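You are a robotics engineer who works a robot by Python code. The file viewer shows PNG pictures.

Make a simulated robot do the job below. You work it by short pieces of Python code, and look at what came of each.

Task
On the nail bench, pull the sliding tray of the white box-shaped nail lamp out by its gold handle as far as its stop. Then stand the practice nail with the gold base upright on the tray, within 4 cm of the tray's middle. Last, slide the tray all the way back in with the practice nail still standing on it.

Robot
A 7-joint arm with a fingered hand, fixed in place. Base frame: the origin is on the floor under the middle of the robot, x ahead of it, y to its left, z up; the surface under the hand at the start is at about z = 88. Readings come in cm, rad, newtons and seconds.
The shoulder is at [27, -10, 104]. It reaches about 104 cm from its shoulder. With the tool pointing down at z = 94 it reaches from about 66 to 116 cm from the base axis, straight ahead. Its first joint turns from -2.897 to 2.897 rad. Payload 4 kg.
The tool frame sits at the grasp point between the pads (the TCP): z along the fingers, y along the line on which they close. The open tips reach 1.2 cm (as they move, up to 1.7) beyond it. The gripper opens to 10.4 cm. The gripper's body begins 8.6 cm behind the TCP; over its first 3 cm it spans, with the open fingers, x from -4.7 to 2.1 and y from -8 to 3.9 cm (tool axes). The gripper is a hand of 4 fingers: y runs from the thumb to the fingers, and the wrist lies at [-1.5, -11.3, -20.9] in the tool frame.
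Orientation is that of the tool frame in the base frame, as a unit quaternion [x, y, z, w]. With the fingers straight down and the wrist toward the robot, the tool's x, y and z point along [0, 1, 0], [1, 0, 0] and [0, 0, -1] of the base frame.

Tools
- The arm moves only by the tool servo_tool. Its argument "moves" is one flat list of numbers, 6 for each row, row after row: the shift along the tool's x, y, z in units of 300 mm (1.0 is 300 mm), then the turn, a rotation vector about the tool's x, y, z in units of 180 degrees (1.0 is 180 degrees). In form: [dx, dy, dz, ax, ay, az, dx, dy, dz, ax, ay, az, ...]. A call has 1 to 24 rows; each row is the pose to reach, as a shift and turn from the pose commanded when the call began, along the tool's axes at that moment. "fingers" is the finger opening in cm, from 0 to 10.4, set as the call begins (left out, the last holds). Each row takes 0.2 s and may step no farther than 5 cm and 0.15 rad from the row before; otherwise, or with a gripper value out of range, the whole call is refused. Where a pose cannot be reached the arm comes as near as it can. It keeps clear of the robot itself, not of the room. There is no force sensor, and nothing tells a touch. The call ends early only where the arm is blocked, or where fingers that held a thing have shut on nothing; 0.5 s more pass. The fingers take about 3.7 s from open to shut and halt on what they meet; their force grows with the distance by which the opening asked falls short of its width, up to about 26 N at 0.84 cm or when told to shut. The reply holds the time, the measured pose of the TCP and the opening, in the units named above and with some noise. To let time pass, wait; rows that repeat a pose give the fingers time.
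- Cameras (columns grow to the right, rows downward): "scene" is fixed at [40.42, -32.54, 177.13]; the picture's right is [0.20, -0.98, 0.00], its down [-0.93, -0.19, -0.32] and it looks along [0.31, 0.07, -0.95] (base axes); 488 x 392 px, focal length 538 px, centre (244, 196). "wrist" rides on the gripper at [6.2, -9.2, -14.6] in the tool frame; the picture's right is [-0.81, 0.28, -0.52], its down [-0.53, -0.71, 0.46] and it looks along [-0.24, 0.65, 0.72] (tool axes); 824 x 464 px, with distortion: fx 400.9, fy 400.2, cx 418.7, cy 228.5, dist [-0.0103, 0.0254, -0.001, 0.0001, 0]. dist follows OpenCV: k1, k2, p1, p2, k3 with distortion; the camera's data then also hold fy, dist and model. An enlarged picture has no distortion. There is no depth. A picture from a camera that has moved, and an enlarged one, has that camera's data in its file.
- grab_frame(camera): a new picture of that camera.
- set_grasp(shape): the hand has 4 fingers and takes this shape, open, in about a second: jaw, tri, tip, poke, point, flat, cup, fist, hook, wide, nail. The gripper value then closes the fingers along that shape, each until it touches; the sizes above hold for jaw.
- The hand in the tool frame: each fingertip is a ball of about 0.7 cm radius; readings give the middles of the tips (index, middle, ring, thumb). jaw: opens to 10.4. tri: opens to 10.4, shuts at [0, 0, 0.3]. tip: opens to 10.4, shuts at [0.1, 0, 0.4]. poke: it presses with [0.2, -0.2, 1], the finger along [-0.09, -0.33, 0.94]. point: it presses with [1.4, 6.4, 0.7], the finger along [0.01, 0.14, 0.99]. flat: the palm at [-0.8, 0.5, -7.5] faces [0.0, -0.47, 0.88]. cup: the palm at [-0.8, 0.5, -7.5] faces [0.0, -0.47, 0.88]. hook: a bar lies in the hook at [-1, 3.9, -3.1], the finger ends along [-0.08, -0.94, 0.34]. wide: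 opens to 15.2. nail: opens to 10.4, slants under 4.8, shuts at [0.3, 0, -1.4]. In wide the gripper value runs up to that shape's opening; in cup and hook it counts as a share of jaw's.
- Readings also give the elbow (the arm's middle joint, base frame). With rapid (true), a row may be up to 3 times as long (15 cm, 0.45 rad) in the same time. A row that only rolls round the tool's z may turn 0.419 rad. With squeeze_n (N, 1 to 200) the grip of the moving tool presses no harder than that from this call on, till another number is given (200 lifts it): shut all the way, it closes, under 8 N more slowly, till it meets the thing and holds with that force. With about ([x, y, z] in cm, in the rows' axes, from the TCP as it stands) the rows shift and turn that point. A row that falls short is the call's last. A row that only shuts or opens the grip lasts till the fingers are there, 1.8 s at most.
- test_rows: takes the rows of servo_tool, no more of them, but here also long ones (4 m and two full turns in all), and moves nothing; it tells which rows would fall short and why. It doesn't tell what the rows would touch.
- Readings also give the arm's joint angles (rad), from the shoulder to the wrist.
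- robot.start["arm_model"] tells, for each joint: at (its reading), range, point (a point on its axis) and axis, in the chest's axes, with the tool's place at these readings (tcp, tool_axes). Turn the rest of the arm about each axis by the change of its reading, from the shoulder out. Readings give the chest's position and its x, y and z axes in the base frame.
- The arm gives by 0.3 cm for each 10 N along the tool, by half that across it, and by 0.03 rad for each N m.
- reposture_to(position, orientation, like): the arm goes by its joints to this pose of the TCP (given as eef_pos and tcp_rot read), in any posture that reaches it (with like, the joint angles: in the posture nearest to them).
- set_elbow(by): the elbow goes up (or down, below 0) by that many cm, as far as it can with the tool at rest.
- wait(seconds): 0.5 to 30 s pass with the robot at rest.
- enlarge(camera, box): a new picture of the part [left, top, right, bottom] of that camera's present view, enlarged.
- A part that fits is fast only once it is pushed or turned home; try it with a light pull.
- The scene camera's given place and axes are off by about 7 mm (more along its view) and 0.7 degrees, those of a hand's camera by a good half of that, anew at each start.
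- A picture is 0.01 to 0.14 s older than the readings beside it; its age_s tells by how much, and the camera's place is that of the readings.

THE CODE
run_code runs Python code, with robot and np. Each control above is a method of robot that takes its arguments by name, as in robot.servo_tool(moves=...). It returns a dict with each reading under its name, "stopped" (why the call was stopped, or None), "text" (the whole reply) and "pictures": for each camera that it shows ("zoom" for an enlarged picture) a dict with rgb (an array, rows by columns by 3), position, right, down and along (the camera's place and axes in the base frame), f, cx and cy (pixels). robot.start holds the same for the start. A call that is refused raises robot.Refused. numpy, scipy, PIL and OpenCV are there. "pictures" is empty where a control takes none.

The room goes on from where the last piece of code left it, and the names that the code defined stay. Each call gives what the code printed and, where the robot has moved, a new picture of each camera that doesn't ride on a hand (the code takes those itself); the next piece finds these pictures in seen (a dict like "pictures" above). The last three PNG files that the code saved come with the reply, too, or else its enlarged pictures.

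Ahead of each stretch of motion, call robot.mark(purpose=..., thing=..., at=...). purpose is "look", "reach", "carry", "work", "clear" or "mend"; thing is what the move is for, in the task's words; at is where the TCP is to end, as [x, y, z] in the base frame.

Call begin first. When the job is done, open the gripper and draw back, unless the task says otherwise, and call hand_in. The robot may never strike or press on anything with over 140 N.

Request:
begin()

```text
The code runs in /workdir/runs/start0.
time_s: 0.0
eef_pos: [71.33, -18.91, 113.7]
tcp_rot: [0.707, 0.707, 0.0, -0.001]
opening: 10.38
shape: jaw
fingertips: [[0.58, 5.83, 0.34], [-1.07, 5.88, 0.32], [-2.82, 5.82, -0.01], [0.0, -5.91, 0.18]]
joint angles: [0.091, -0.133, -0.194, 2.124, 0.29, 0.543, -0.494]
elbow: [25.2, -10.48, 146.64]
chest position: [27.2, 0.04, 103.78]
chest axes: [[1.0, 0.0004, -0.0015], [-0.0004, 1.0, 0.001], [0.0015, -0.001, 1.0]]
at 0 s; pictures: scene
```

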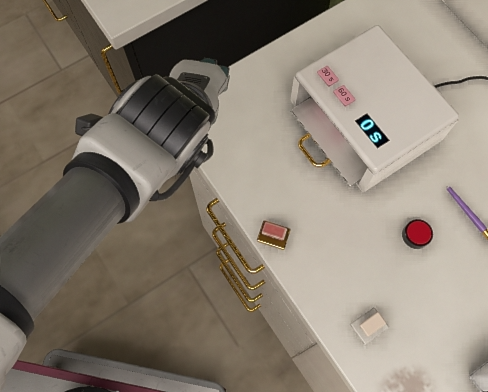

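```python
import numpy as np, cv2
from PIL import Image
print(robot.start.keys())
for k,v in robot.start.items():
    if k!='pictures': print(k, v)
s=robot.grab_frame(camera='scene')
p=s['pictures']['scene']
print({k:v for k,v in p.items() if k!='rgb'})
w=robot.grab_frame(camera='wrist')
pw=w['pictures']['wrist']
print({k:v for k,v in pw.items() if k!='rgb'})
Image.fromarray(p['rgb']).resize((976,784),Image.LANCZOS).save('s0.png')
Image.fromarray(pw['rgb']).save('w0.png')
z=robot.enlarge(camera='scene',box=[240,60,400,260])
pz=z['pictures']['zoom']
print({k:v for k,v in pz.items() if k!='rgb'}, pz['rgb'].shape)
Image.fromarray(pz['rgb']).save('z0.png')
```

```text
dict_keys(['stopped', 'text', 'time_s', 'eef_pos', 'tcp_rot', 'opening', 'shape', 'fingertips', 'joint angles', 'elbow', 'chest position', 'chest axes', 'pictures', 'arm_model'])
stopped None
text time_s: 0.0
eef_pos: [71.33, -18.91, 113.7]
tcp_rot: [0.707, 0.707, 0.0, -0.001]
opening: 10.38
shape: jaw
fingertips: [[0.58, 5.83, 0.34], [-1.07, 5.88, 0.32], [-2.82, 5.82, -0.01], [0.0, -5.91, 0.18]]
joint angles: [0.091, -0.133, -0.194, 2.124, 0.29, 0.543, -0.494]
elbow: [25.2, -10.48, 146.64]
chest position: [27.2, 0.04, 103.78]
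chest axes: [[1.0, 0.0004, -0.0015], [-0.0004, 1.0, 0.001], [0.0015, -0.001, 1.0]]
time_s 0.0
eef_pos [71.33, -18.91, 113.7]
tcp_rot [0.707, 0.707, 0.0, -0.001]
opening 10.38
shape jaw
fingertips [[0.58, 5.83, 0.34], [-1.07, 5.88, 0.32], [-2.82, 5.82, -0.01], [0.0, -5.91, 0.18]]
joint angles [0.091, -0.133, -0.194, 2.124, 0.29, 0.543, -0.494]
elbow [25.2, -10.48, 146.64]
chest position [27.2, 0.04, 103.78]
chest axes [[1.0, 0.0004, -0.0015], [-0.0004, 1.0, 0.001], [0.0015, -0.001, 1.0]]
arm_model {'at': [0.09023, -0.13317, -0.19443, 2.12372, 0.29025, 0.54297, -0.49393], 'range': [[-2.86234, 2.86234], [-1.46608, 2.05949], [-2.56563, 2.56563], [0.03491, 2.56563], [-2.86234, 2.86234], [-2.00713, 2.00713], [-3.00197, 3.00197]], 'point': [[-0.13, -9.91, -14.28], [-0.15, -9.9, 0.12], [-1.85, -9.74, 12.72], [-2.01, -10.47, 42.66], [10.12, -13.97, 41.4], [32.6, -20.23, 30.97], [36.82, -20.23, 25.38]], 'axis': [[0.0015, -0.001, -1.0], [0.0902, 0.9959, -0.0008], [-0.1336, 0.0129, 0.9909], [0.2791, 0.9599, 0.0251], [0.8794, -0.245, -0.4083], [0.3778, 0.8809, 0.2852], [0.6032, -0.0005, -0.7976]], 'slides': [False, False, False, False, False, False, False], 'tcp': [43.98, -18.74, 10.06], 'tool_axes': [[-0.0004, 1.0, -0.0009], [1.0, 0.0004, 0.0017], [0.0017, -0.0009, -1.0]]}
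{'position': array([ 40.42, -32.54, 177.13]), 'right': array([ 0.205 , -0.9788,  0.    ]), 'down': array([-0.927 , -0.1941, -0.3209]), 'along': array([ 0.3141,  0.0658, -0.9471]), 'f': 538.5, 'cx': 244.0, 'cy': 196.0, 'age_s': 0.026}
{'position': array([ 62.11, -12.95, 128.15]), 'right': array([ 0.2777, -0.8106,  0.5157]), 'down': array([-0.7126, -0.5338, -0.4554]), 'along': array([ 0.6443, -0.241 , -0.7258]), 'f': 400.9, 'cx': 418.7, 'cy': 228.5, 'fy': 400.2, 'dist': array([-0.0103,  0.0254, -0.001 ,  0.0001,  0.    ]), 'model': 'radial', 'age_s': 0.041}
{'position': array([ 40.42, -32.54, 177.13]), 'right': array([ 0.205 , -0.9788,  0.    ]), 'down': array([-0.927 , -0.1941, -0.3209]), 'along': array([ 0.3141,  0.0658, -0.9471]), 'f': 1055.5, 'cx': 95.0, 'cy': 266.6, 'age_s': 0.026} (392, 488, 3)
at 0 s; pictures: s0.png, w0.png, z0.png
```

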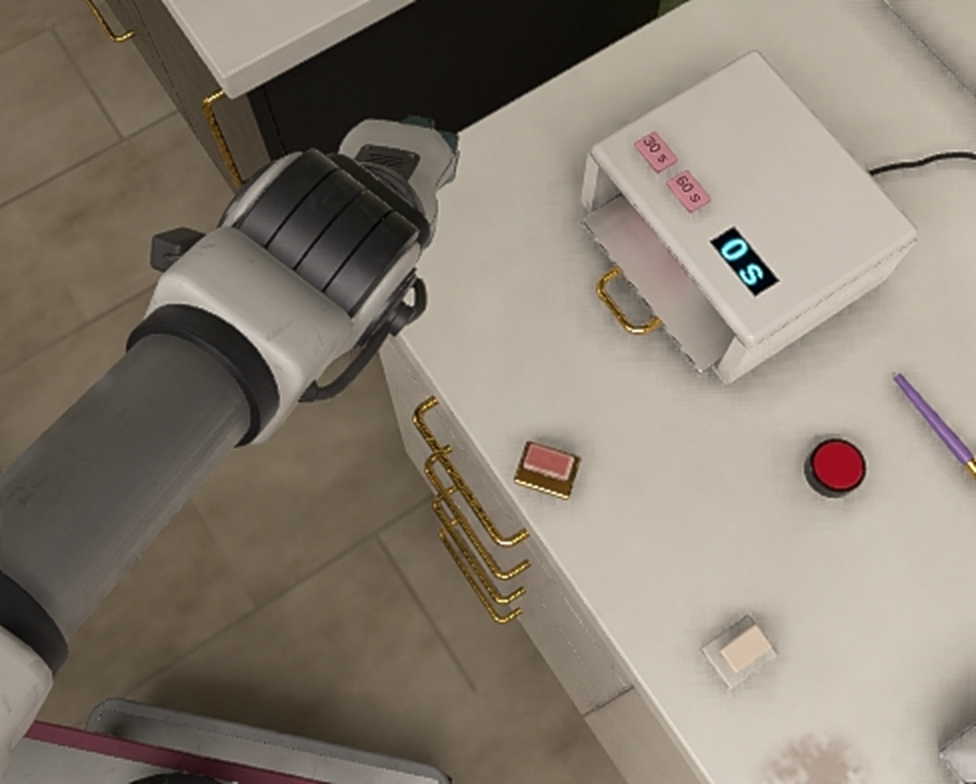

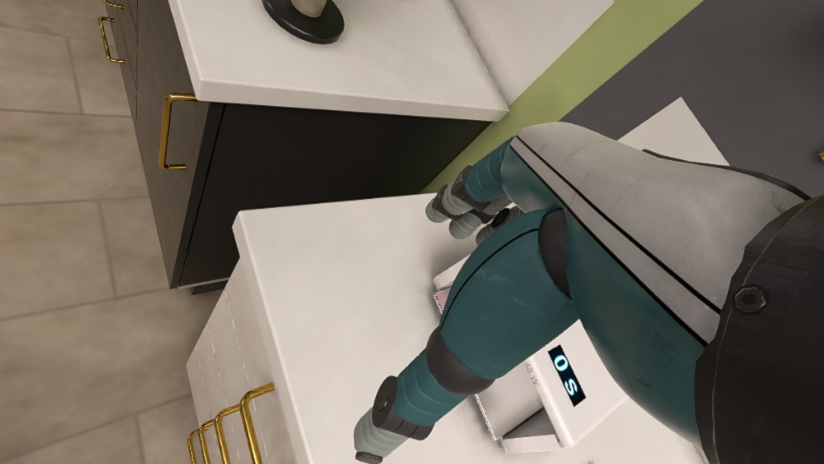

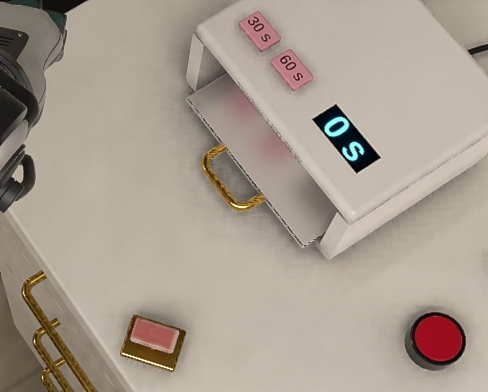

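```python
S0=p; W0=pw
def zoom(cam,box,name,scale=2):
    z=robot.enlarge(camera=cam,box=box)['pictures']['zoom']
    im=Image.fromarray(z['rgb']); im=im.resize((im.width*scale,im.height*scale),Image.LANCZOS); im.save(name)
    print(name,{k:v for k,v in z.items() if k in('f','cx','cy')},z['rgb'].shape)
    return z
ZH=zoom('scene',[280,110,361,175],'zh.png')
ZN=zoom('scene',[235,200,316,265],'zn.png')
ZL=zoom('scene',[270,20,488,195],'zl.png')
```

```text
zh.png {'f': 3244.3, 'cx': -216.9, 'cy': 518.3} (392, 488, 3)
zn.png {'f': 3244.3, 'cx': 54.2, 'cy': -23.9} (392, 488, 3)
zl.png {'f': 1205.5, 'cx': -58.2, 'cy': 394.1} (392, 488, 3)
at 0 s; pictures: zh.png, zn.png, zl.png
```

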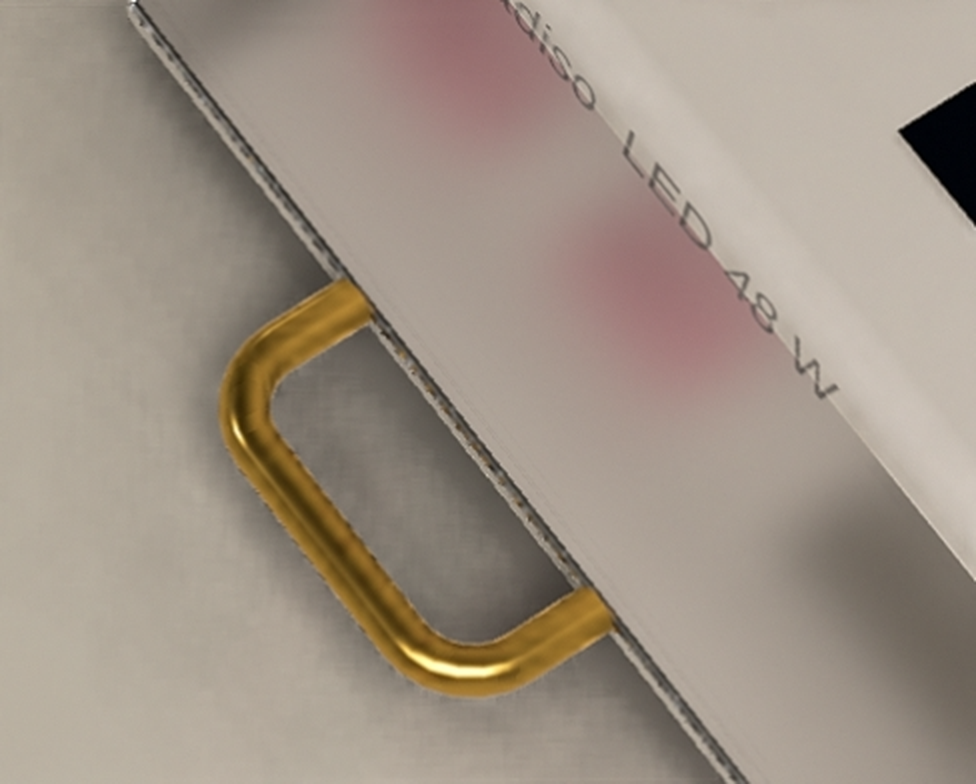

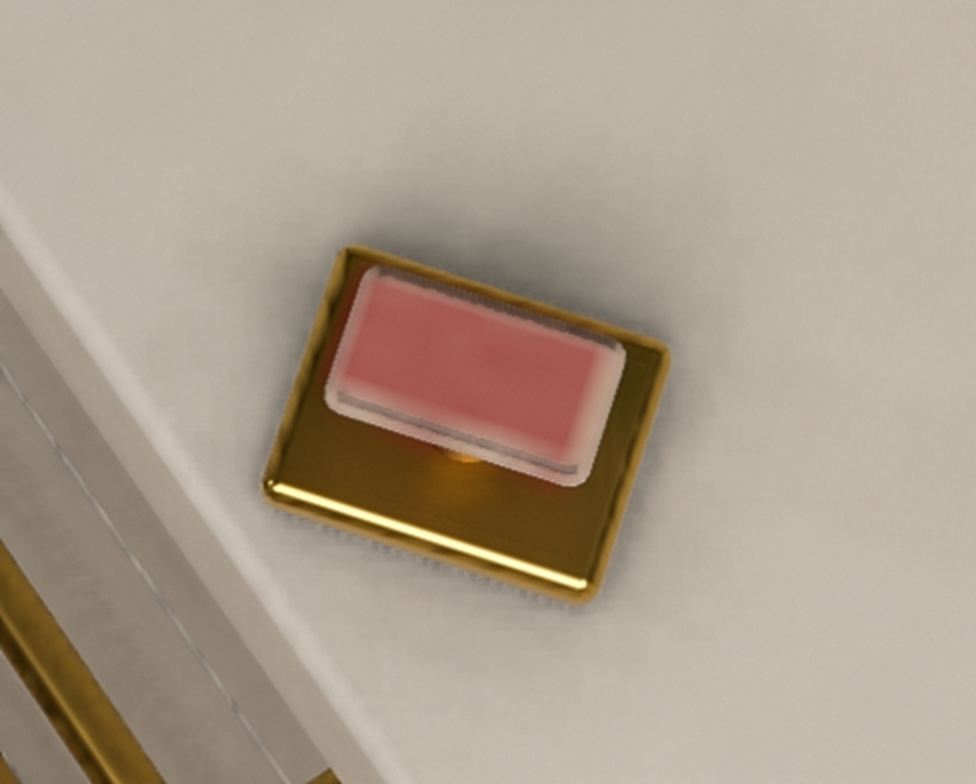

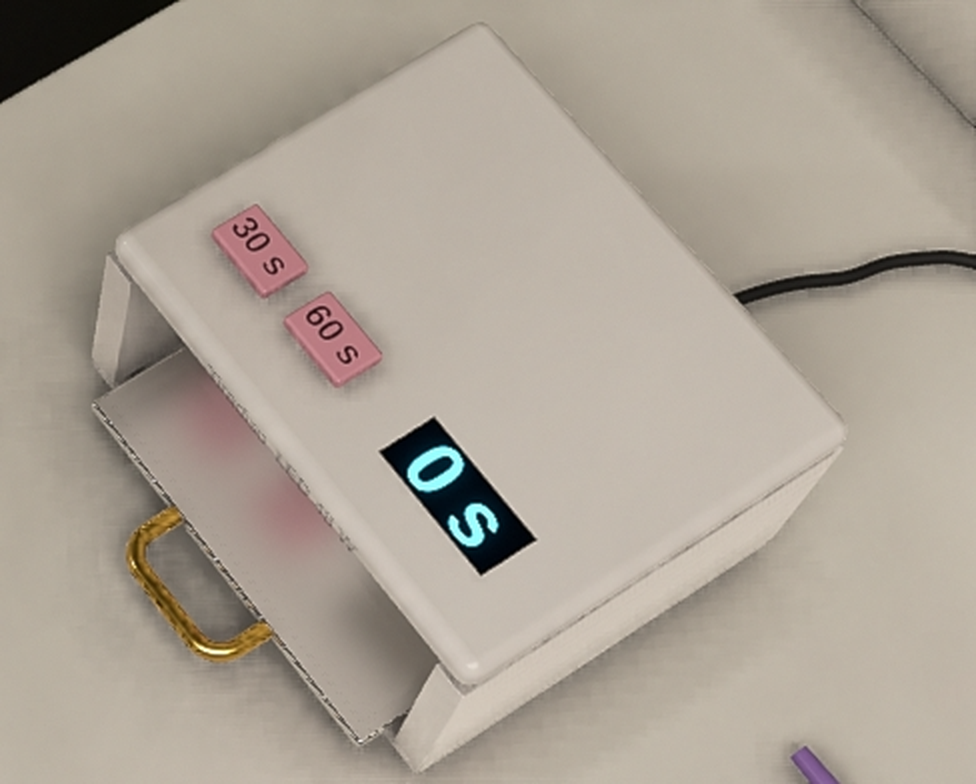

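```python
WZ1=zoom('wrist',[440,330,680,464],'wz1.png',1)
WZ2=zoom('wrist',[380,220,560,330],'wz2.png',1)
WZ3=zoom('wrist',[200,170,400,290],'wz3.png',1)
def ray(c,u,v):
    x=(u-c['cx'])/c['f']; y=(v-c['cy'])/c.get('fy',c['f'])
    if c.get('dist') is not None:
        K=np.array([[c['f'],0,c['cx']],[0,c['fy'],c['cy']],[0,0,1]])
        x,y=cv2.undistortPoints(np.array([[[u,v]]],float),K,np.array(c['dist']))[0,0]
    d=c['along']+x*c['right']+y*c['down']
    return np.array(c['position'],float),d/np.linalg.norm(d)
def onz(c,u,v,z):
    o,d=ray(c,u,v); return o+d*(z-o[2])/d[2]
def tri(*obs):
    A=np.zeros((3,3));b=np.zeros(3);rs=[]
    for c,u,v in obs:
        o,d=ray(c,u,v);M=np.eye(3)-np.outer(d,d);A+=M;b+=M@o;rs.append((o,M))
    X=np.linalg.solve(A,b)
    return X,[round(float(np.linalg.norm(M@(X-o))),2) for o,M in rs]
def proj(c,X):
    q=np.array(X)-c['position'];z=q@c['along']
    return np.array([c['cx']+c['f']*(q@c['right'])/z,c['cy']+c.get('fy',c['f'])*(q@c['down'])/z])
np.set_printoptions(precision=2,suppress=True)
for n,(u,v) in dict(trayL=(94,405),trayR=(360,742),footR=(418,772),footL=(93,360),h1=(178,517),h2=(267,632),hA=(135,555),hB=(218,652)).items():
    print(n,onz(ZL,u/2,v/2,88),onz(ZL,u/2,v/2,90))
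for n,(u,v) in dict(a=(262,497),b=(595,606),c=(672,347),d=(345,243)).items():
    print(n,onz(ZN,u/2,v/2,88.5))
```

```text
wz1.png {'f': 1369.5, 'cx': -70.5, 'cy': -348.0} (460, 824, 3)
wz2.png {'f': 1670.0, 'cx': 197.8, 'cy': 35.3} (460, 824, 3)
wz3.png {'f': 1531.7, 'cx': 866.0, 'cy': 223.7} (460, 824, 3)
trayL [ 88.1  -31.42  88.  ] [ 87.03 -31.45  90.  ]
trayR [ 75.69 -44.27  88.  ] [ 74.9  -44.01  90.  ]
footR [ 74.92 -46.67  88.  ] [ 74.15 -46.36  90.  ]
footL [ 90.14 -31.01  88.  ] [ 89.03 -31.05  90.  ]
h1 [ 83.8  -35.66  88.  ] [ 82.83 -35.59  90.  ]
h2 [ 79.56 -39.98  88.  ] [ 78.68 -39.81  90.  ]
hA [ 81.78 -34.24  88.  ] [ 80.86 -34.2   90.  ]
hB [ 78.31 -38.2   88.  ] [ 77.46 -38.07  90.  ]
a [ 62.36 -30.14  88.5 ]
b [ 61.78 -35.    88.5 ]
c [ 65.68 -35.39  88.5 ]
d [ 66.23 -30.57  88.5 ]
at 0 s; pictures: wz1.png, wz2.png, wz3.png
```

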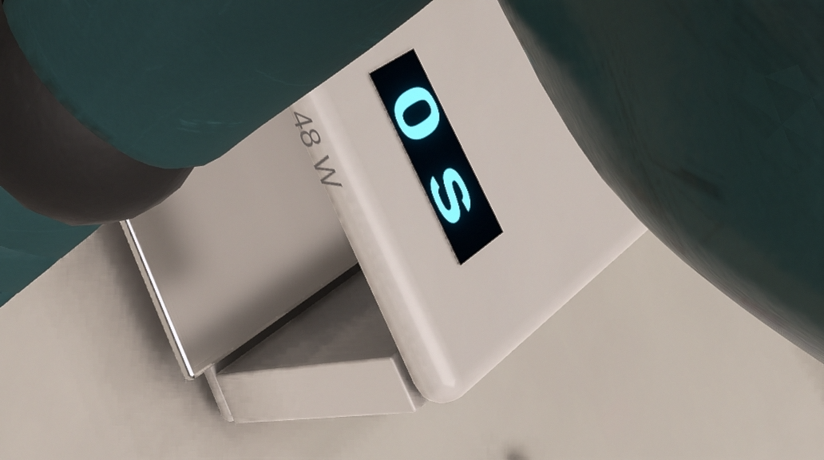

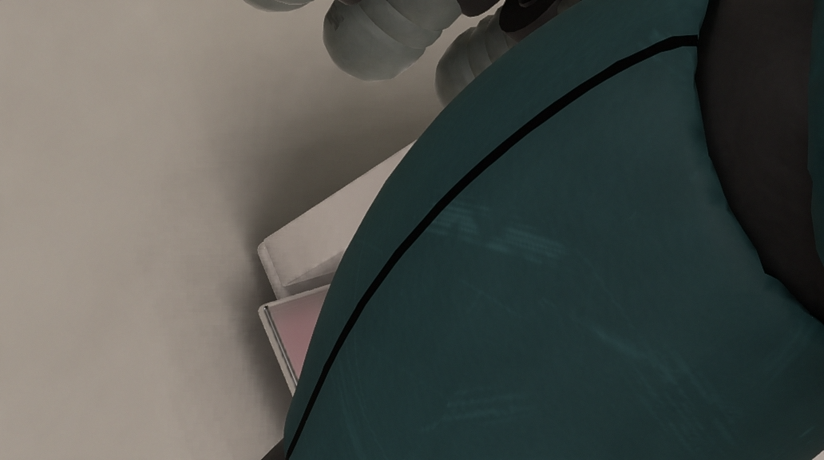

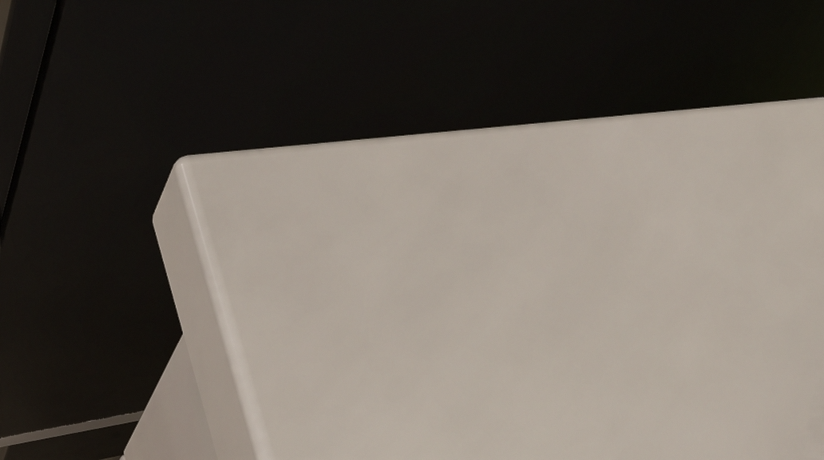

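```python
pairs={'disp1':((379,452),WZ1,(369,73)),'disp2':((435,418),WZ1,(414,49)),'disp3':((537,540),WZ1,(503,233)),'disp4':((482,575),WZ1,(460,265)),
'footR':((418,772),WZ1,(233,422)),'trayR':((360,742),WZ1,(191,378)),'trayL':((94,405),WZ2,(264,306)),'footL':((93,360),WZ2,(258,248)),'footRin':((388,735),WZ1,(205,372))}
for n,(a,c,b) in pairs.items():
    print(n,*tri((ZL,a[0]/2,a[1]/2),(c,*b)))
Z1=zoom('scene',[325,145,406,210],'a.png')
Z2=zoom('scene',[265,62,346,127],'b.png')
Z3=zoom('scene',[330,295,411,360],'c.png')
```

```text
disp1 [ 83.97 -42.01  97.42] [0.6, 0.6]
disp2 [ 85.73 -43.82  97.47] [0.59, 0.59]
disp3 [ 81.62 -48.19  97.28] [0.52, 0.52]
disp4 [ 79.88 -46.44  97.19] [0.52, 0.52]
footR [ 75.94 -46.89  87.04] [0.6, 0.6]
trayR [ 76.4  -44.36  87.71] [0.55, 0.55]
trayL [ 88.55 -31.21  88.7 ] [0.76, 0.76]
footL [ 90.9  -30.79  87.97] [0.69, 0.69]
footRin [ 77.14 -45.5   86.99] [0.49, 0.49]
a.png {'f': 3244.3, 'cx': -488.0, 'cy': 307.5} (392, 488, 3)
b.png {'f': 3244.3, 'cx': -126.5, 'cy': 807.5} (392, 488, 3)
c.png {'f': 3244.3, 'cx': -518.1, 'cy': -596.2} (392, 488, 3)
at 0 s; pictures: a.png, b.png, c.png
```

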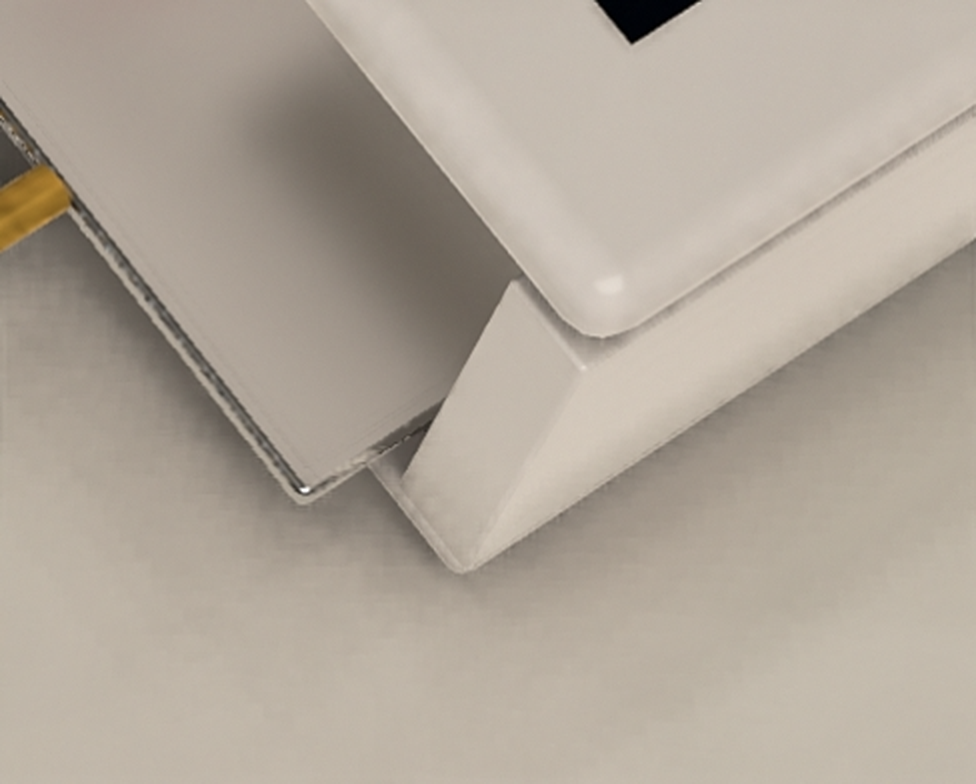

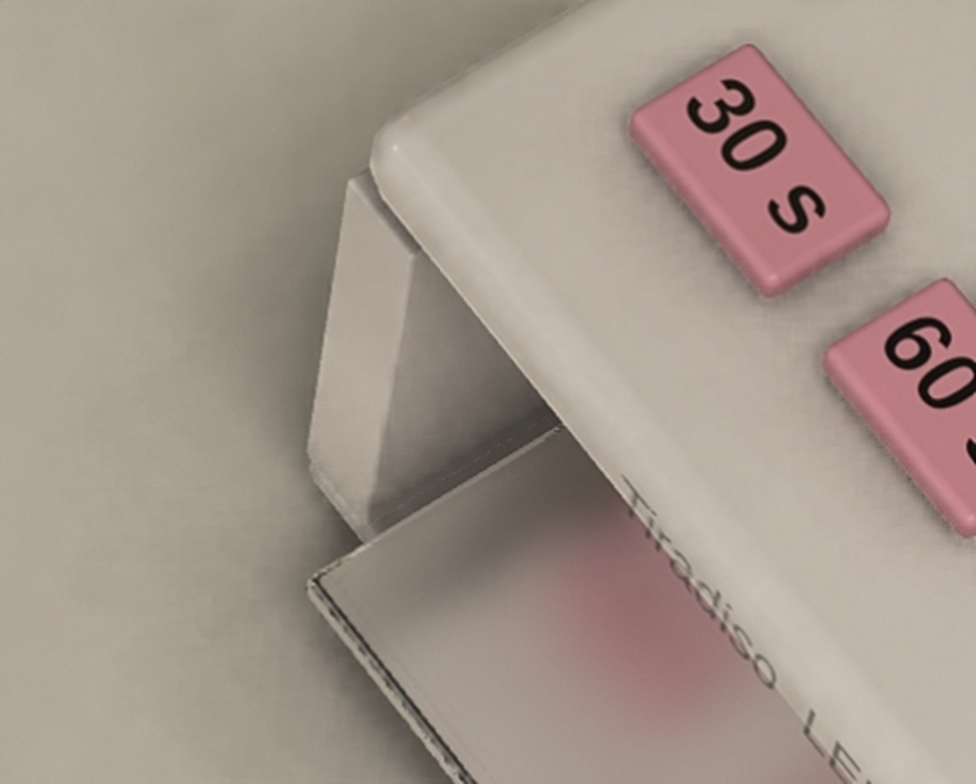

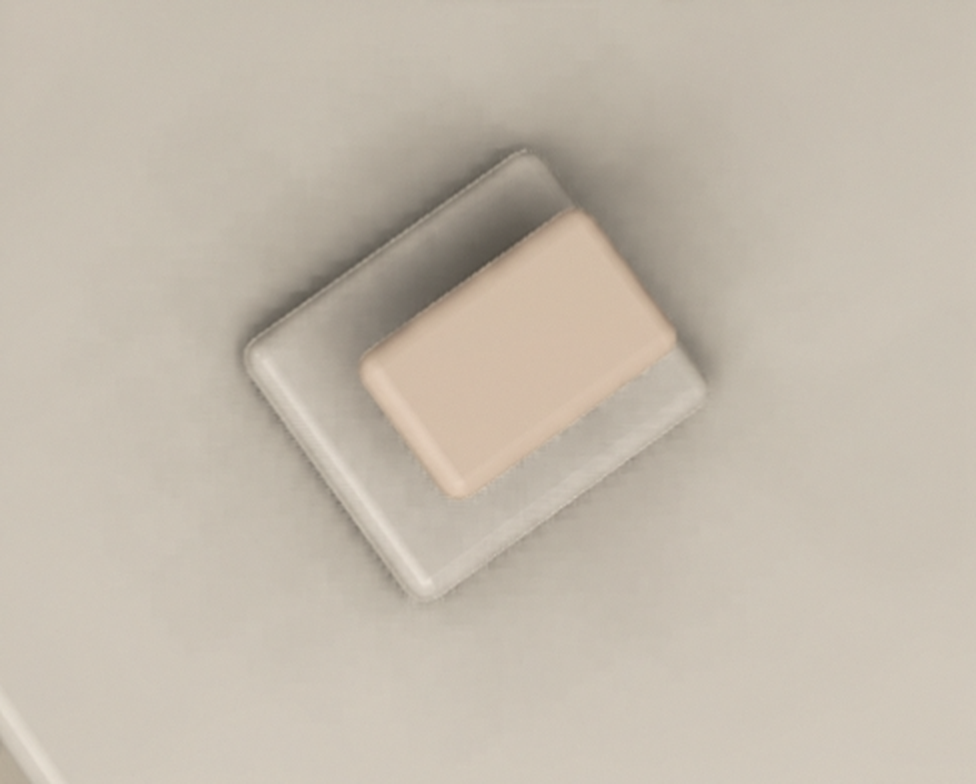

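```python
from scipy.spatial.transform import Rotation as Rot, Slerp
for n,(u,v) in dict(FL=(115,243),BL=(480,20),BR=(850,432),FR=(470,680)).items(): print(n,onz(ZL,u/2,v/2,97))
cmdP=np.array(robot.start['eef_pos'],float); cmdR=Rot.from_quat(robot.start['tcp_rot'])
def ori(yaw,tilt=0,roll=0):
    # yaw: heading of tool y (deg); tilt: fingers lean toward +y heading
    a=np.radians(yaw);t=np.radians(tilt)
    h=np.array([np.cos(a),np.sin(a),0]);up=np.array([0,0,1.])
    y=h*np.cos(t)+up*np.sin(t); z=h*np.sin(t)-up*np.cos(t); x=np.cross(y,z)
    return Rot.from_matrix(np.c_[x,y,z])*Rot.from_rotvec([0,np.radians(roll),0])
def rows(poses,P=None,R=None):
    P=cmdP if P is None else P; R=cmdR if R is None else R
    out=[]
    for p_,r_ in poses:
        out+=list(R.inv().apply(np.array(p_)-P)/30)+list((R.inv()*r_).as_rotvec()/np.pi)
    return [float(v) for v in out]
OUT=np.array([-0.719,0.695,0]); H=np.array([79.8,-36.1,89.2])
for tilt in (5,10,15,20):
    R=ori(-44,tilt)
    r=robot.test_rows(moves=rows([(H+[0,0,12]+2*OUT,R),(H,R),(H+8*OUT,R),(H+11*OUT,R),(H+13*OUT,R),(H+15*OUT,R)]))
    print(tilt,r['text'])
```

```text
FL [ 90.21 -31.1   97.  ]
BL [103.03 -43.4   97.  ]
BR [ 87.91 -59.07  97.  ]
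FR [ 75.26 -46.59  97.  ]
5 every row is in reach
fingertips at the last pose, as now bent (base frame): [[73.5, -29.2, 89.6], [72.4, -30.5, 89.5], [71.2, -31.7, 89.9], [64.7, -21.6, 88.6]]
10 every row is in reach
fingertips at the last pose, as now bent (base frame): [[73.5, -29.2, 90.1], [72.4, -30.5, 90.0], [71.2, -31.7, 90.4], [64.8, -21.6, 88.1]]
15 would fall short: row 6 (row 6: joint 4 at its end (1 is at the shoulder); short by 1.4 cm and 0.0 rad; no clear posture reaches the last pose from here; it does with the tool turned by [0.175, 0.192, 0.0] rad about the base axes)
fingertips at the last pose, as now bent (base frame): [[73.4, -29.2, 90.6], [72.3, -30.5, 90.5], [71.1, -31.6, 90.9], [64.9, -21.7, 87.6]]
20 would fall short: row 5, 6 (row 5: joint 4 at its end (1 is at the shoulder); short by 1.0 cm and 0.0 rad; no clear posture reaches the last pose from here; it does with the tool turned by [0.175, 0.192, 0.0] rad about the base axes)
fingertips at the last pose, as now bent (base frame): [[73.3, -29.1, 91.1], [72.2, -30.4, 91.0], [71.0, -31.5, 91.4], [65.0, -21.9, 87.1]]
at 0 s; pictures: scene
```

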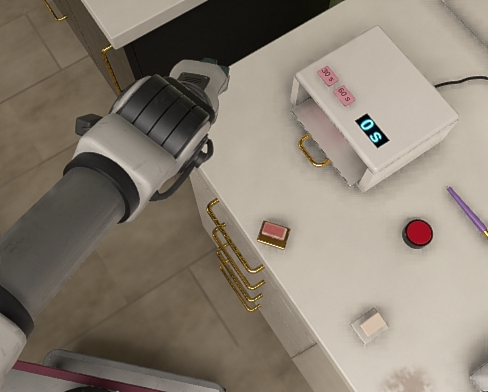

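```python
LOG=[]
def show(r):
    print('stopped',r['stopped'],'t',r['time_s'],'pos',r['eef_pos'],'cmd',cmdP,'rot err deg',np.degrees((Rot.from_quat(r['tcp_rot'])*cmdR.inv()).as_rotvec()),'open',r['opening'])
    print(' tips',r['fingertips'],'q',r['joint angles'],'elbow',r['elbow'])
def ease(s): return 0.5-0.5*np.cos(np.pi*s)
def path(P,R=None,n=8,ctrl=()):
    R=cmdR if R is None else R
    pts=[cmdP]+[np.array(c,float) for c in ctrl]+[np.array(P,float)]
    sl=Slerp([0,1],Rot.concatenate([cmdR,R]));out=[]
    for i in range(1,n+1):
        s=min(1,ease(i/n));q=pts
        while len(q)>1:q=[(1-s)*a+s*b for a,b in zip(q[:-1],q[1:])]
        out.append((q[0],sl(s)))
    return out
def run(poses,**kw):
    global cmdP,cmdR,last
    r=robot.servo_tool(moves=rows(poses),**kw)
    cmdP=np.array(poses[-1][0],float);cmdR=poses[-1][1];last=r;LOG.append(r)
    show(r)
    if r['stopped'] or np.linalg.norm(cmdP-r['eef_pos'])>0.6: print(r['text'])
    return r
def go(P,R=None,n=8,ctrl=(),**kw): return run(path(P,R,n,ctrl),**kw)
def wrist(name='w.png'):
    w=robot.grab_frame(camera='wrist');c=w['pictures']['wrist'];Image.fromarray(c['rgb']).save(name);return c
robot.mark(purpose='reach',thing='gold handle of the lamp tray',at=[79.8,-36.1,89.2])
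r=robot.set_grasp(shape='tri');print(r['text'])
go(H+[0,0,11]+3*OUT,ori(-44,10),n=13,fingers=2.6)
W1=wrist()
```

```text
time_s: 0.9
eef_pos: [71.22, -19.02, 113.7]
tcp_rot: [0.707, 0.707, 0.0, -0.001]
opening: 10.23
shape: tri
fingertips: [[0.73, 5.81, 0.27], [-0.88, 5.95, 0.4], [-2.54, -0.71, -5.02], [0.0, -5.91, 0.18]]
joint angles: [0.091, -0.133, -0.195, 2.122, 0.291, 0.546, -0.494]
elbow: [25.2, -10.48, 146.64]
chest position: [27.2, 0.03, 103.78]
chest axes: [[1.0, 0.0, -0.0015], [0.0, 1.0, 0.001], [0.0015, -0.001, 1.0]]
stopped None t 4.8 pos [77.45, -33.87, 100.33] cmd [ 77.64 -34.02 100.2 ] rot err deg [ 0.05 -0.09  0.13] open 2.62
 tips [[0.84, 2.01, 0.36], [-0.89, 1.92, 0.42], [-2.55, -0.69, -5.53], [0.0, -2.15, 0.32]] q [-0.253, 0.278, -0.702, 2.189, -1.866, 0.122, 2.229] elbow [41.71, -8.64, 143.74]
at 5 s; pictures: scene, w.png
```

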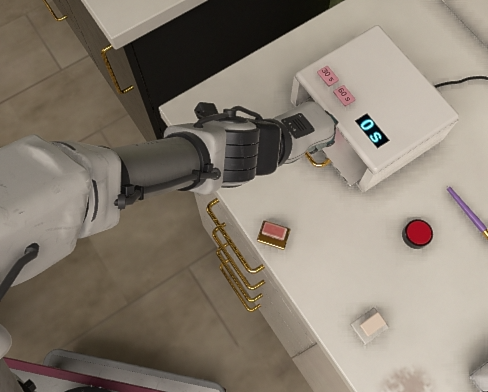

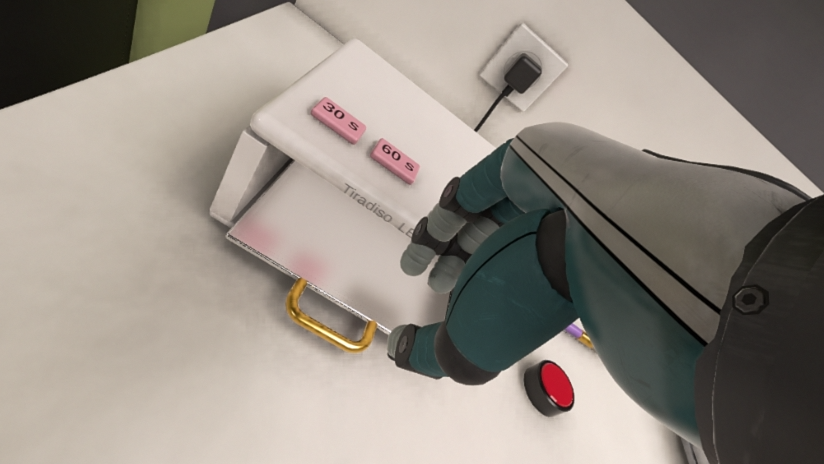

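```python
R1=last
A1=zoom('wrist',[270,260,430,360],'a.png',2)
A2=zoom('wrist',[190,110,430,260],'b.png',2)
A3=zoom('wrist',[340,220,520,390],'c.png',2)
```

```text
a.png {'f': 1834.2, 'cx': 726.9, 'cy': -144.5} (460, 824, 3)
b.png {'f': 1225.5, 'cx': 744.6, 'cy': 362.9} (460, 824, 3)
c.png {'f': 1080.5, 'cx': 381.4, 'cy': 22.7} (460, 824, 3)
at 5 s; pictures: a.png, b.png, c.png
```

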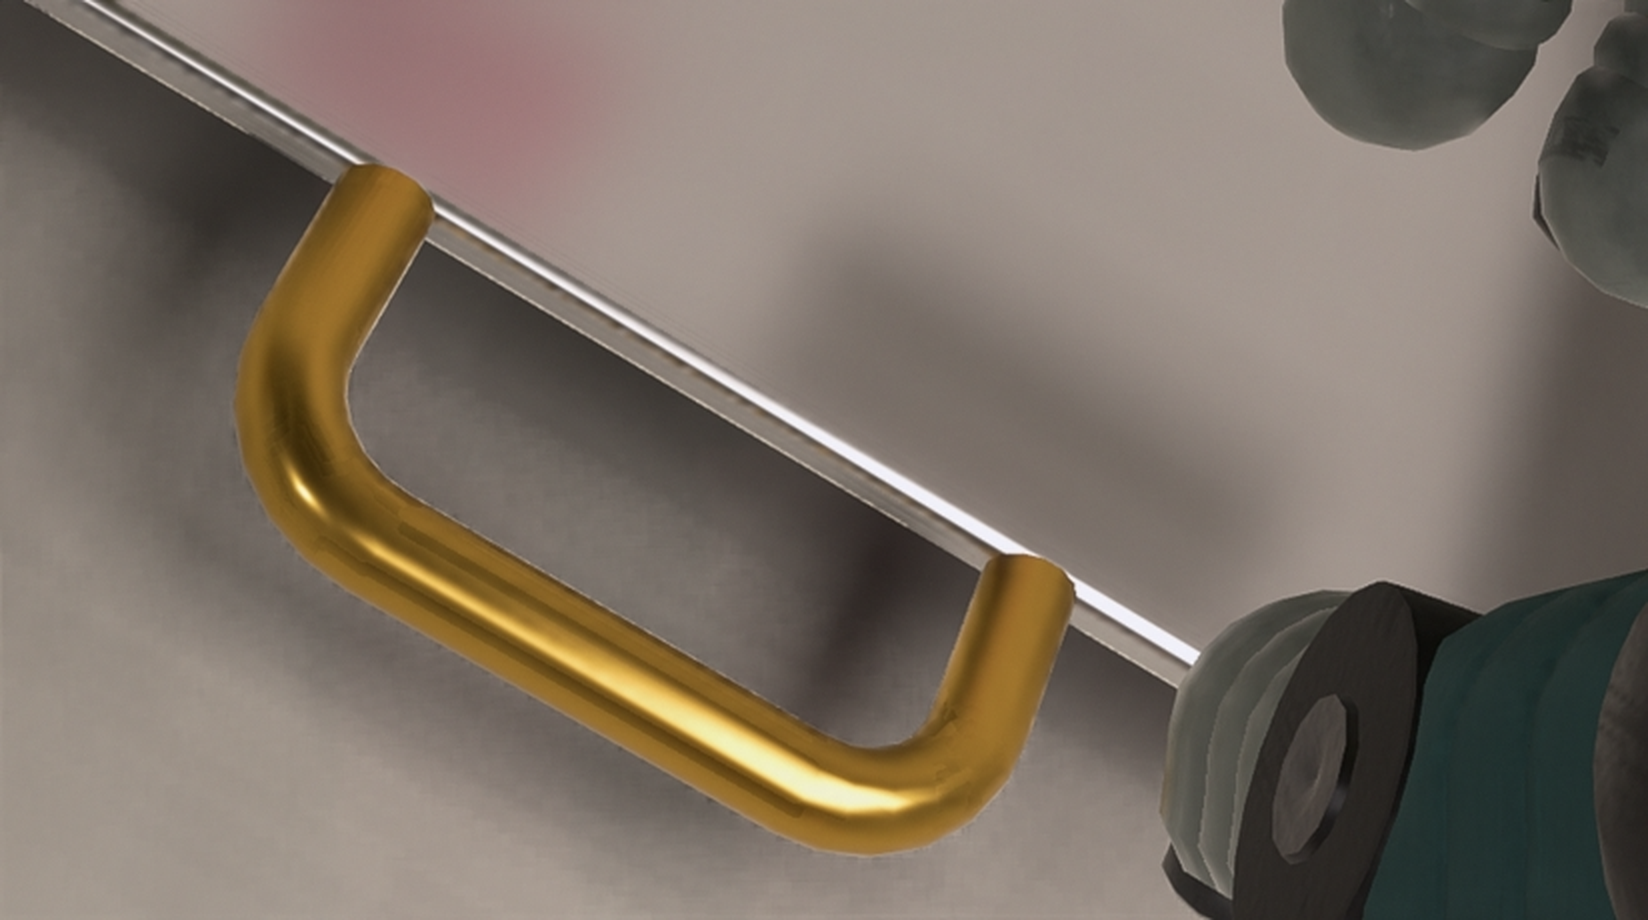

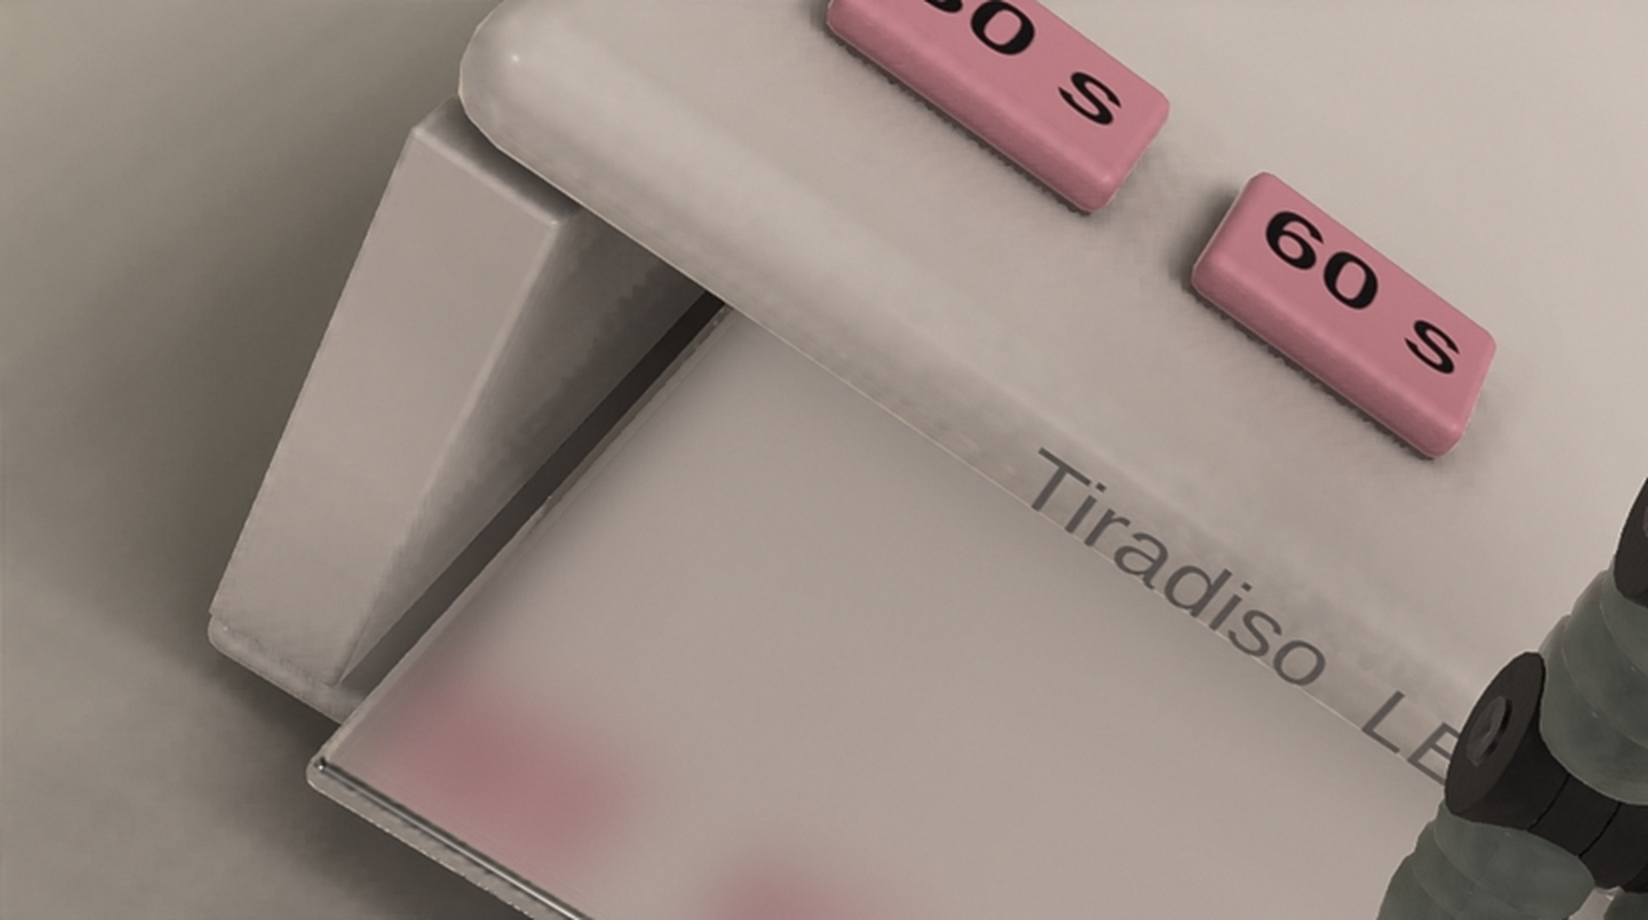

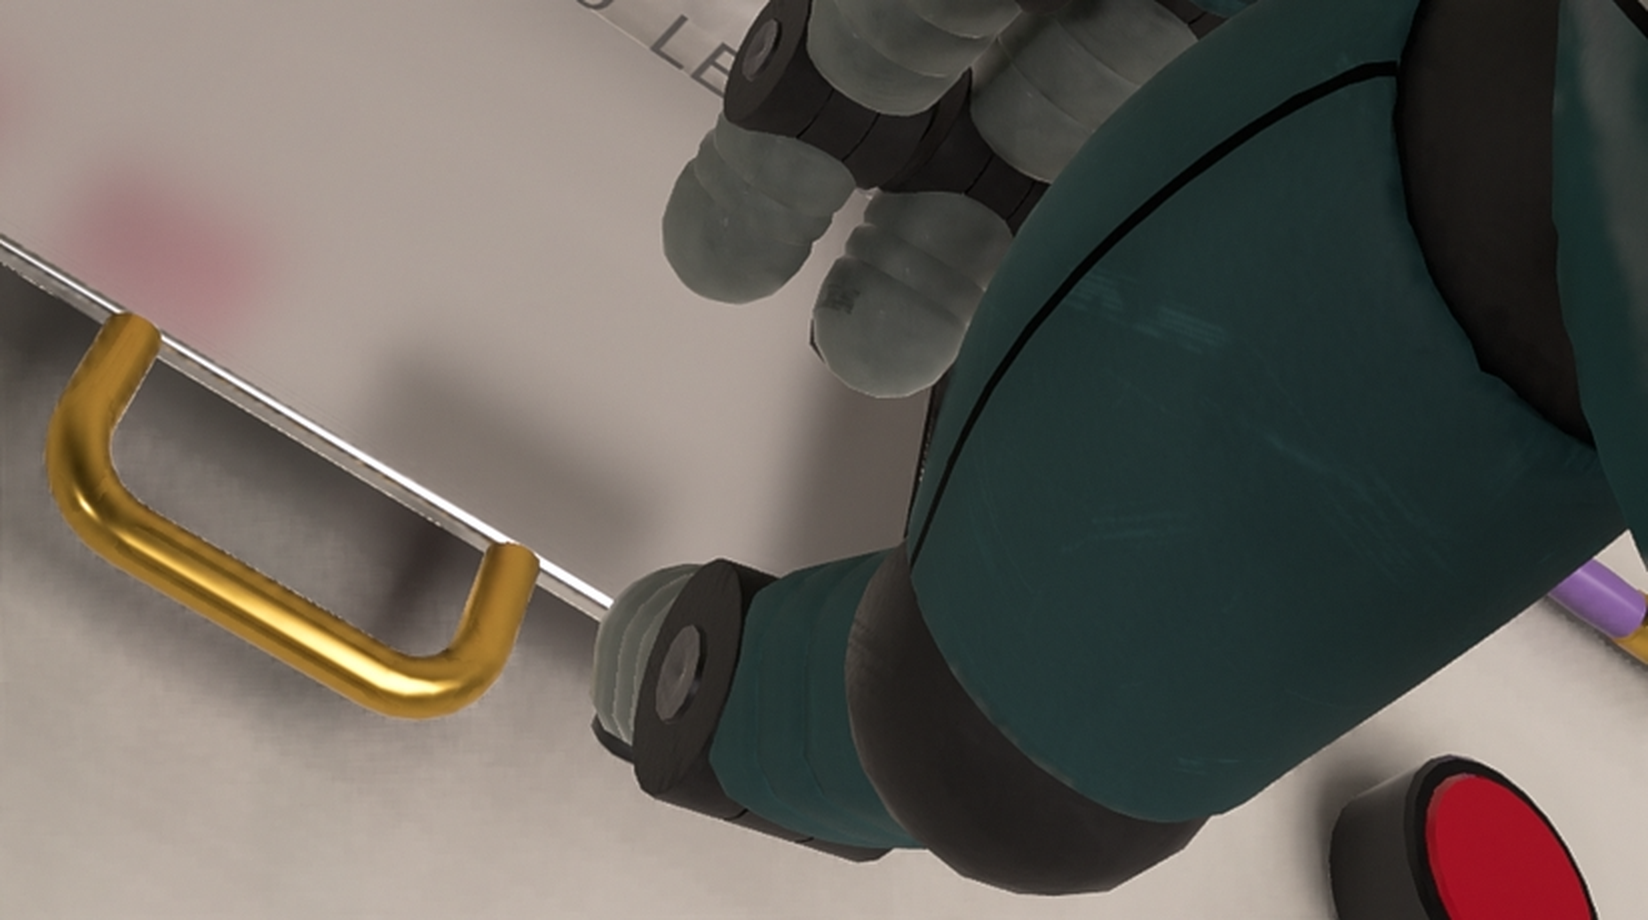

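```python
A4=zoom('wrist',[290,85,450,195],'a.png',2)
B1=zoom('scene',[275,105,356,170],'b.png',2)
A5=zoom('wrist',[490,345,620,430],'c.png',1)
for t in R1['fingertips']:
    X=np.array(R1['eef_pos'])+Rot.from_quat(R1['tcp_rot']).apply(t)
    print(X,proj(A3,X)*2,proj(B1,X)*2)
for c in (W1,A1,A2,A3,A4): print(c['position'],c['along'])
```

```text
a.png {'f': 1672.4, 'cx': 615.2, 'cy': 599.7} (460, 824, 3)
b.png {'f': 3244.3, 'cx': -186.8, 'cy': 548.4} (392, 488, 3)
c.png {'f': 2157.9, 'cx': -322.8, 'cy': -629.4} (460, 824, 3)
[ 79.5  -34.68 100.33] [719.56 254.86] [399.01 242.89]
[ 78.25 -35.87 100.25] [869.21 363.09] [472.59 347.93]
[ 74.49 -34.58 105.65] [1487.35  494.34] [370.79 412.64]
[ 75.96 -32.44  99.64] [654.92 727.64] [178.06 475.05]
[ 73.54 -21.59 113.06] [ 0.38 -0.7  -0.6 ]
[ 73.54 -21.59 113.06] [ 0.38 -0.7  -0.6 ]
[ 73.54 -21.59 113.06] [ 0.38 -0.7  -0.6 ]
[ 73.54 -21.59 113.06] [ 0.38 -0.7  -0.6 ]
[ 73.54 -21.59 113.06] [ 0.38 -0.7  -0.6 ]
at 5 s; pictures: a.png, b.png, c.png
```

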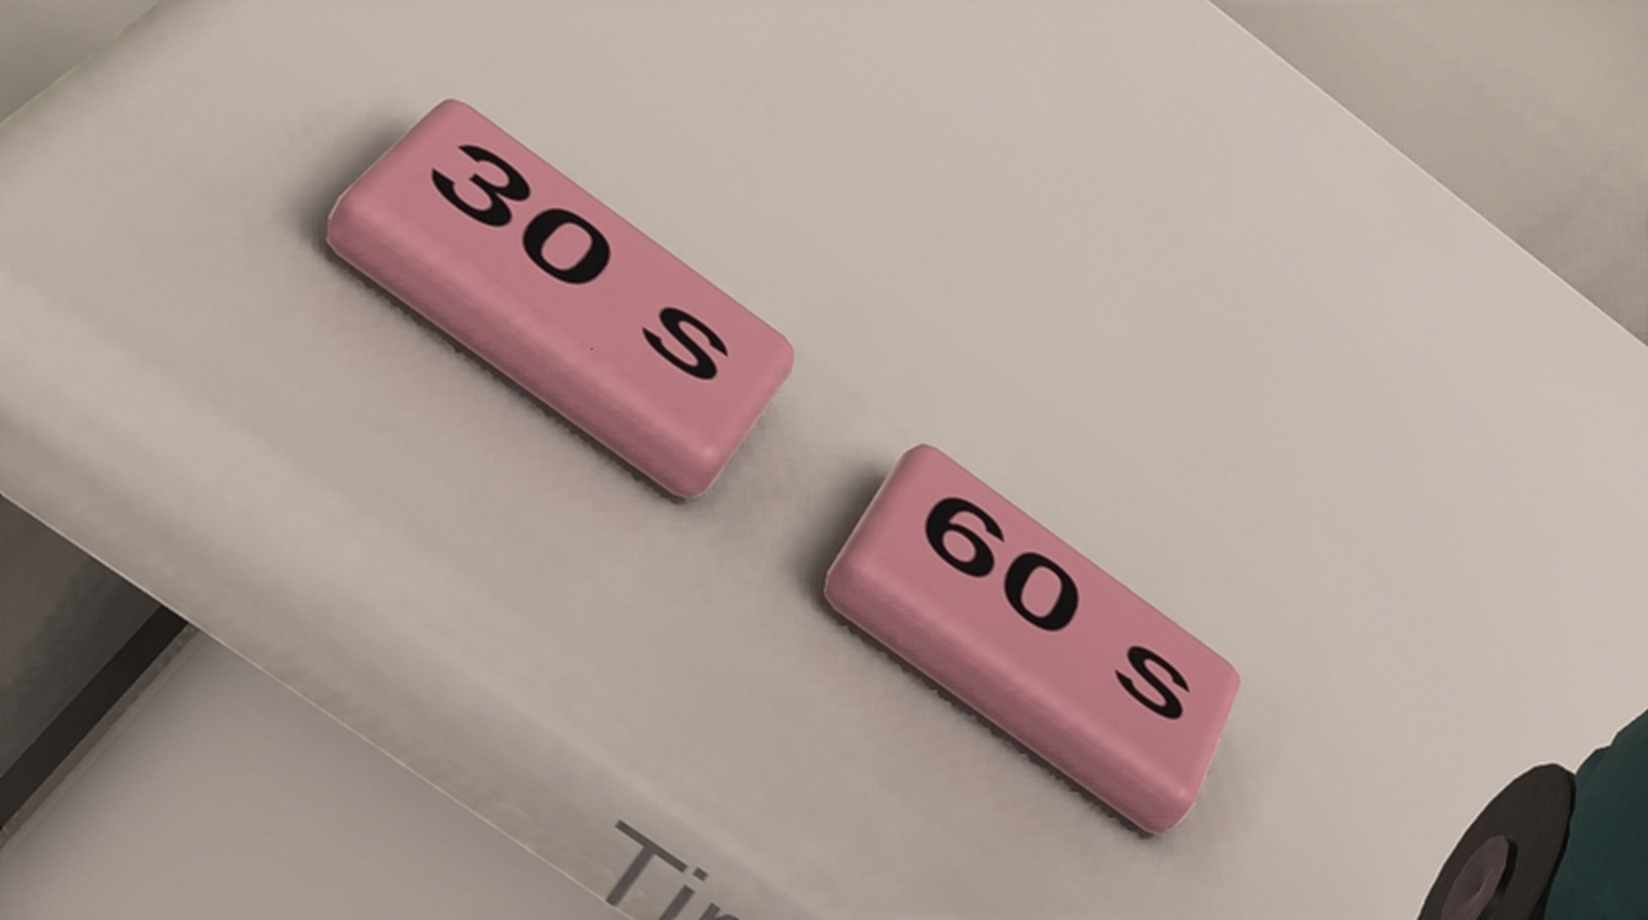

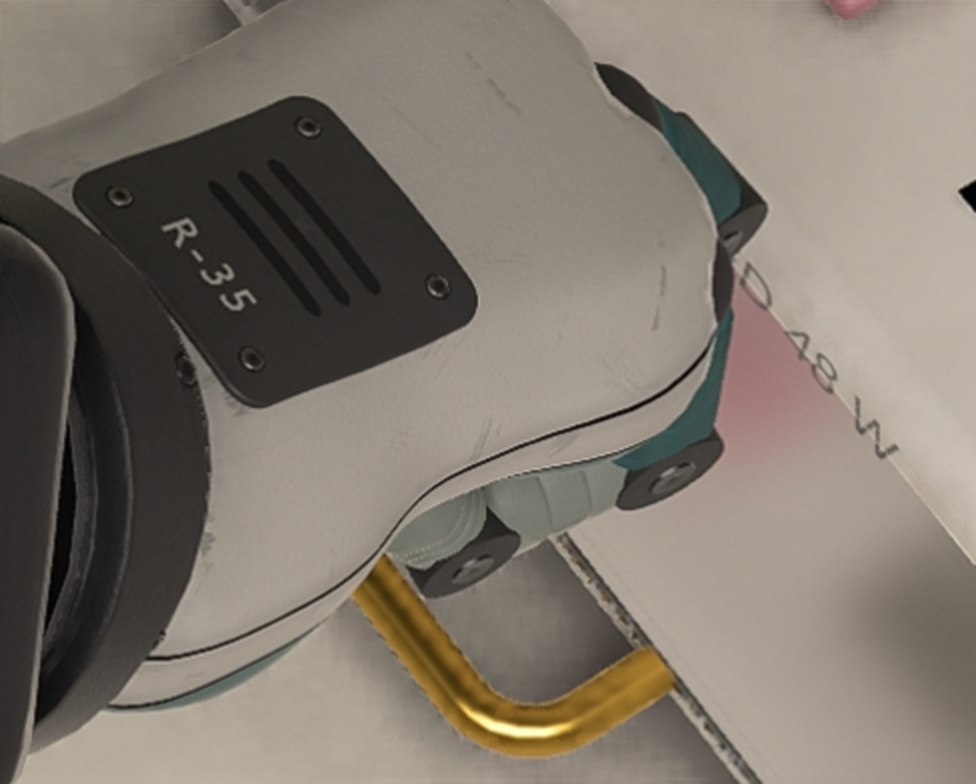

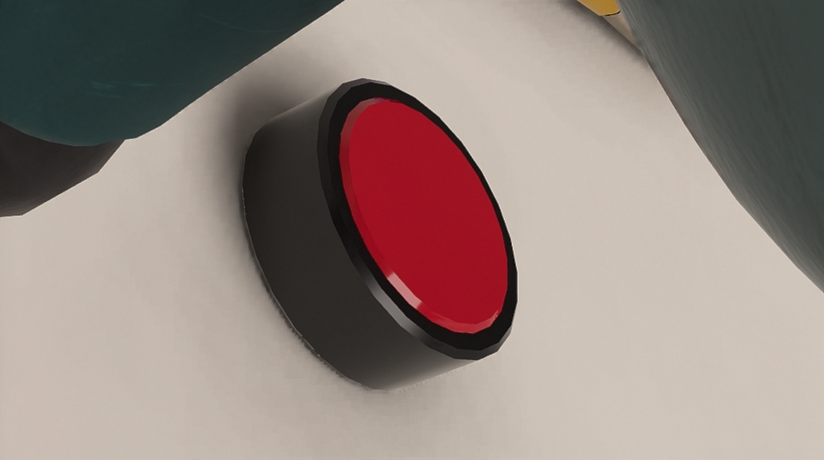

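```python
B2=zoom('scene',[125,70,206,135],'a.png',2)
B3=zoom('scene',[380,200,461,265],'b.png',2)
B4=zoom('scene',[335,100,416,165],'c.png',2)
```

```text
a.png {'f': 3244.3, 'cx': 716.9, 'cy': 759.3} (392, 488, 3)
b.png {'f': 3244.3, 'cx': -819.4, 'cy': -23.9} (392, 488, 3)
c.png {'f': 3244.3, 'cx': -548.2, 'cy': 578.6} (392, 488, 3)
at 5 s; pictures: a.png, b.png, c.png
```

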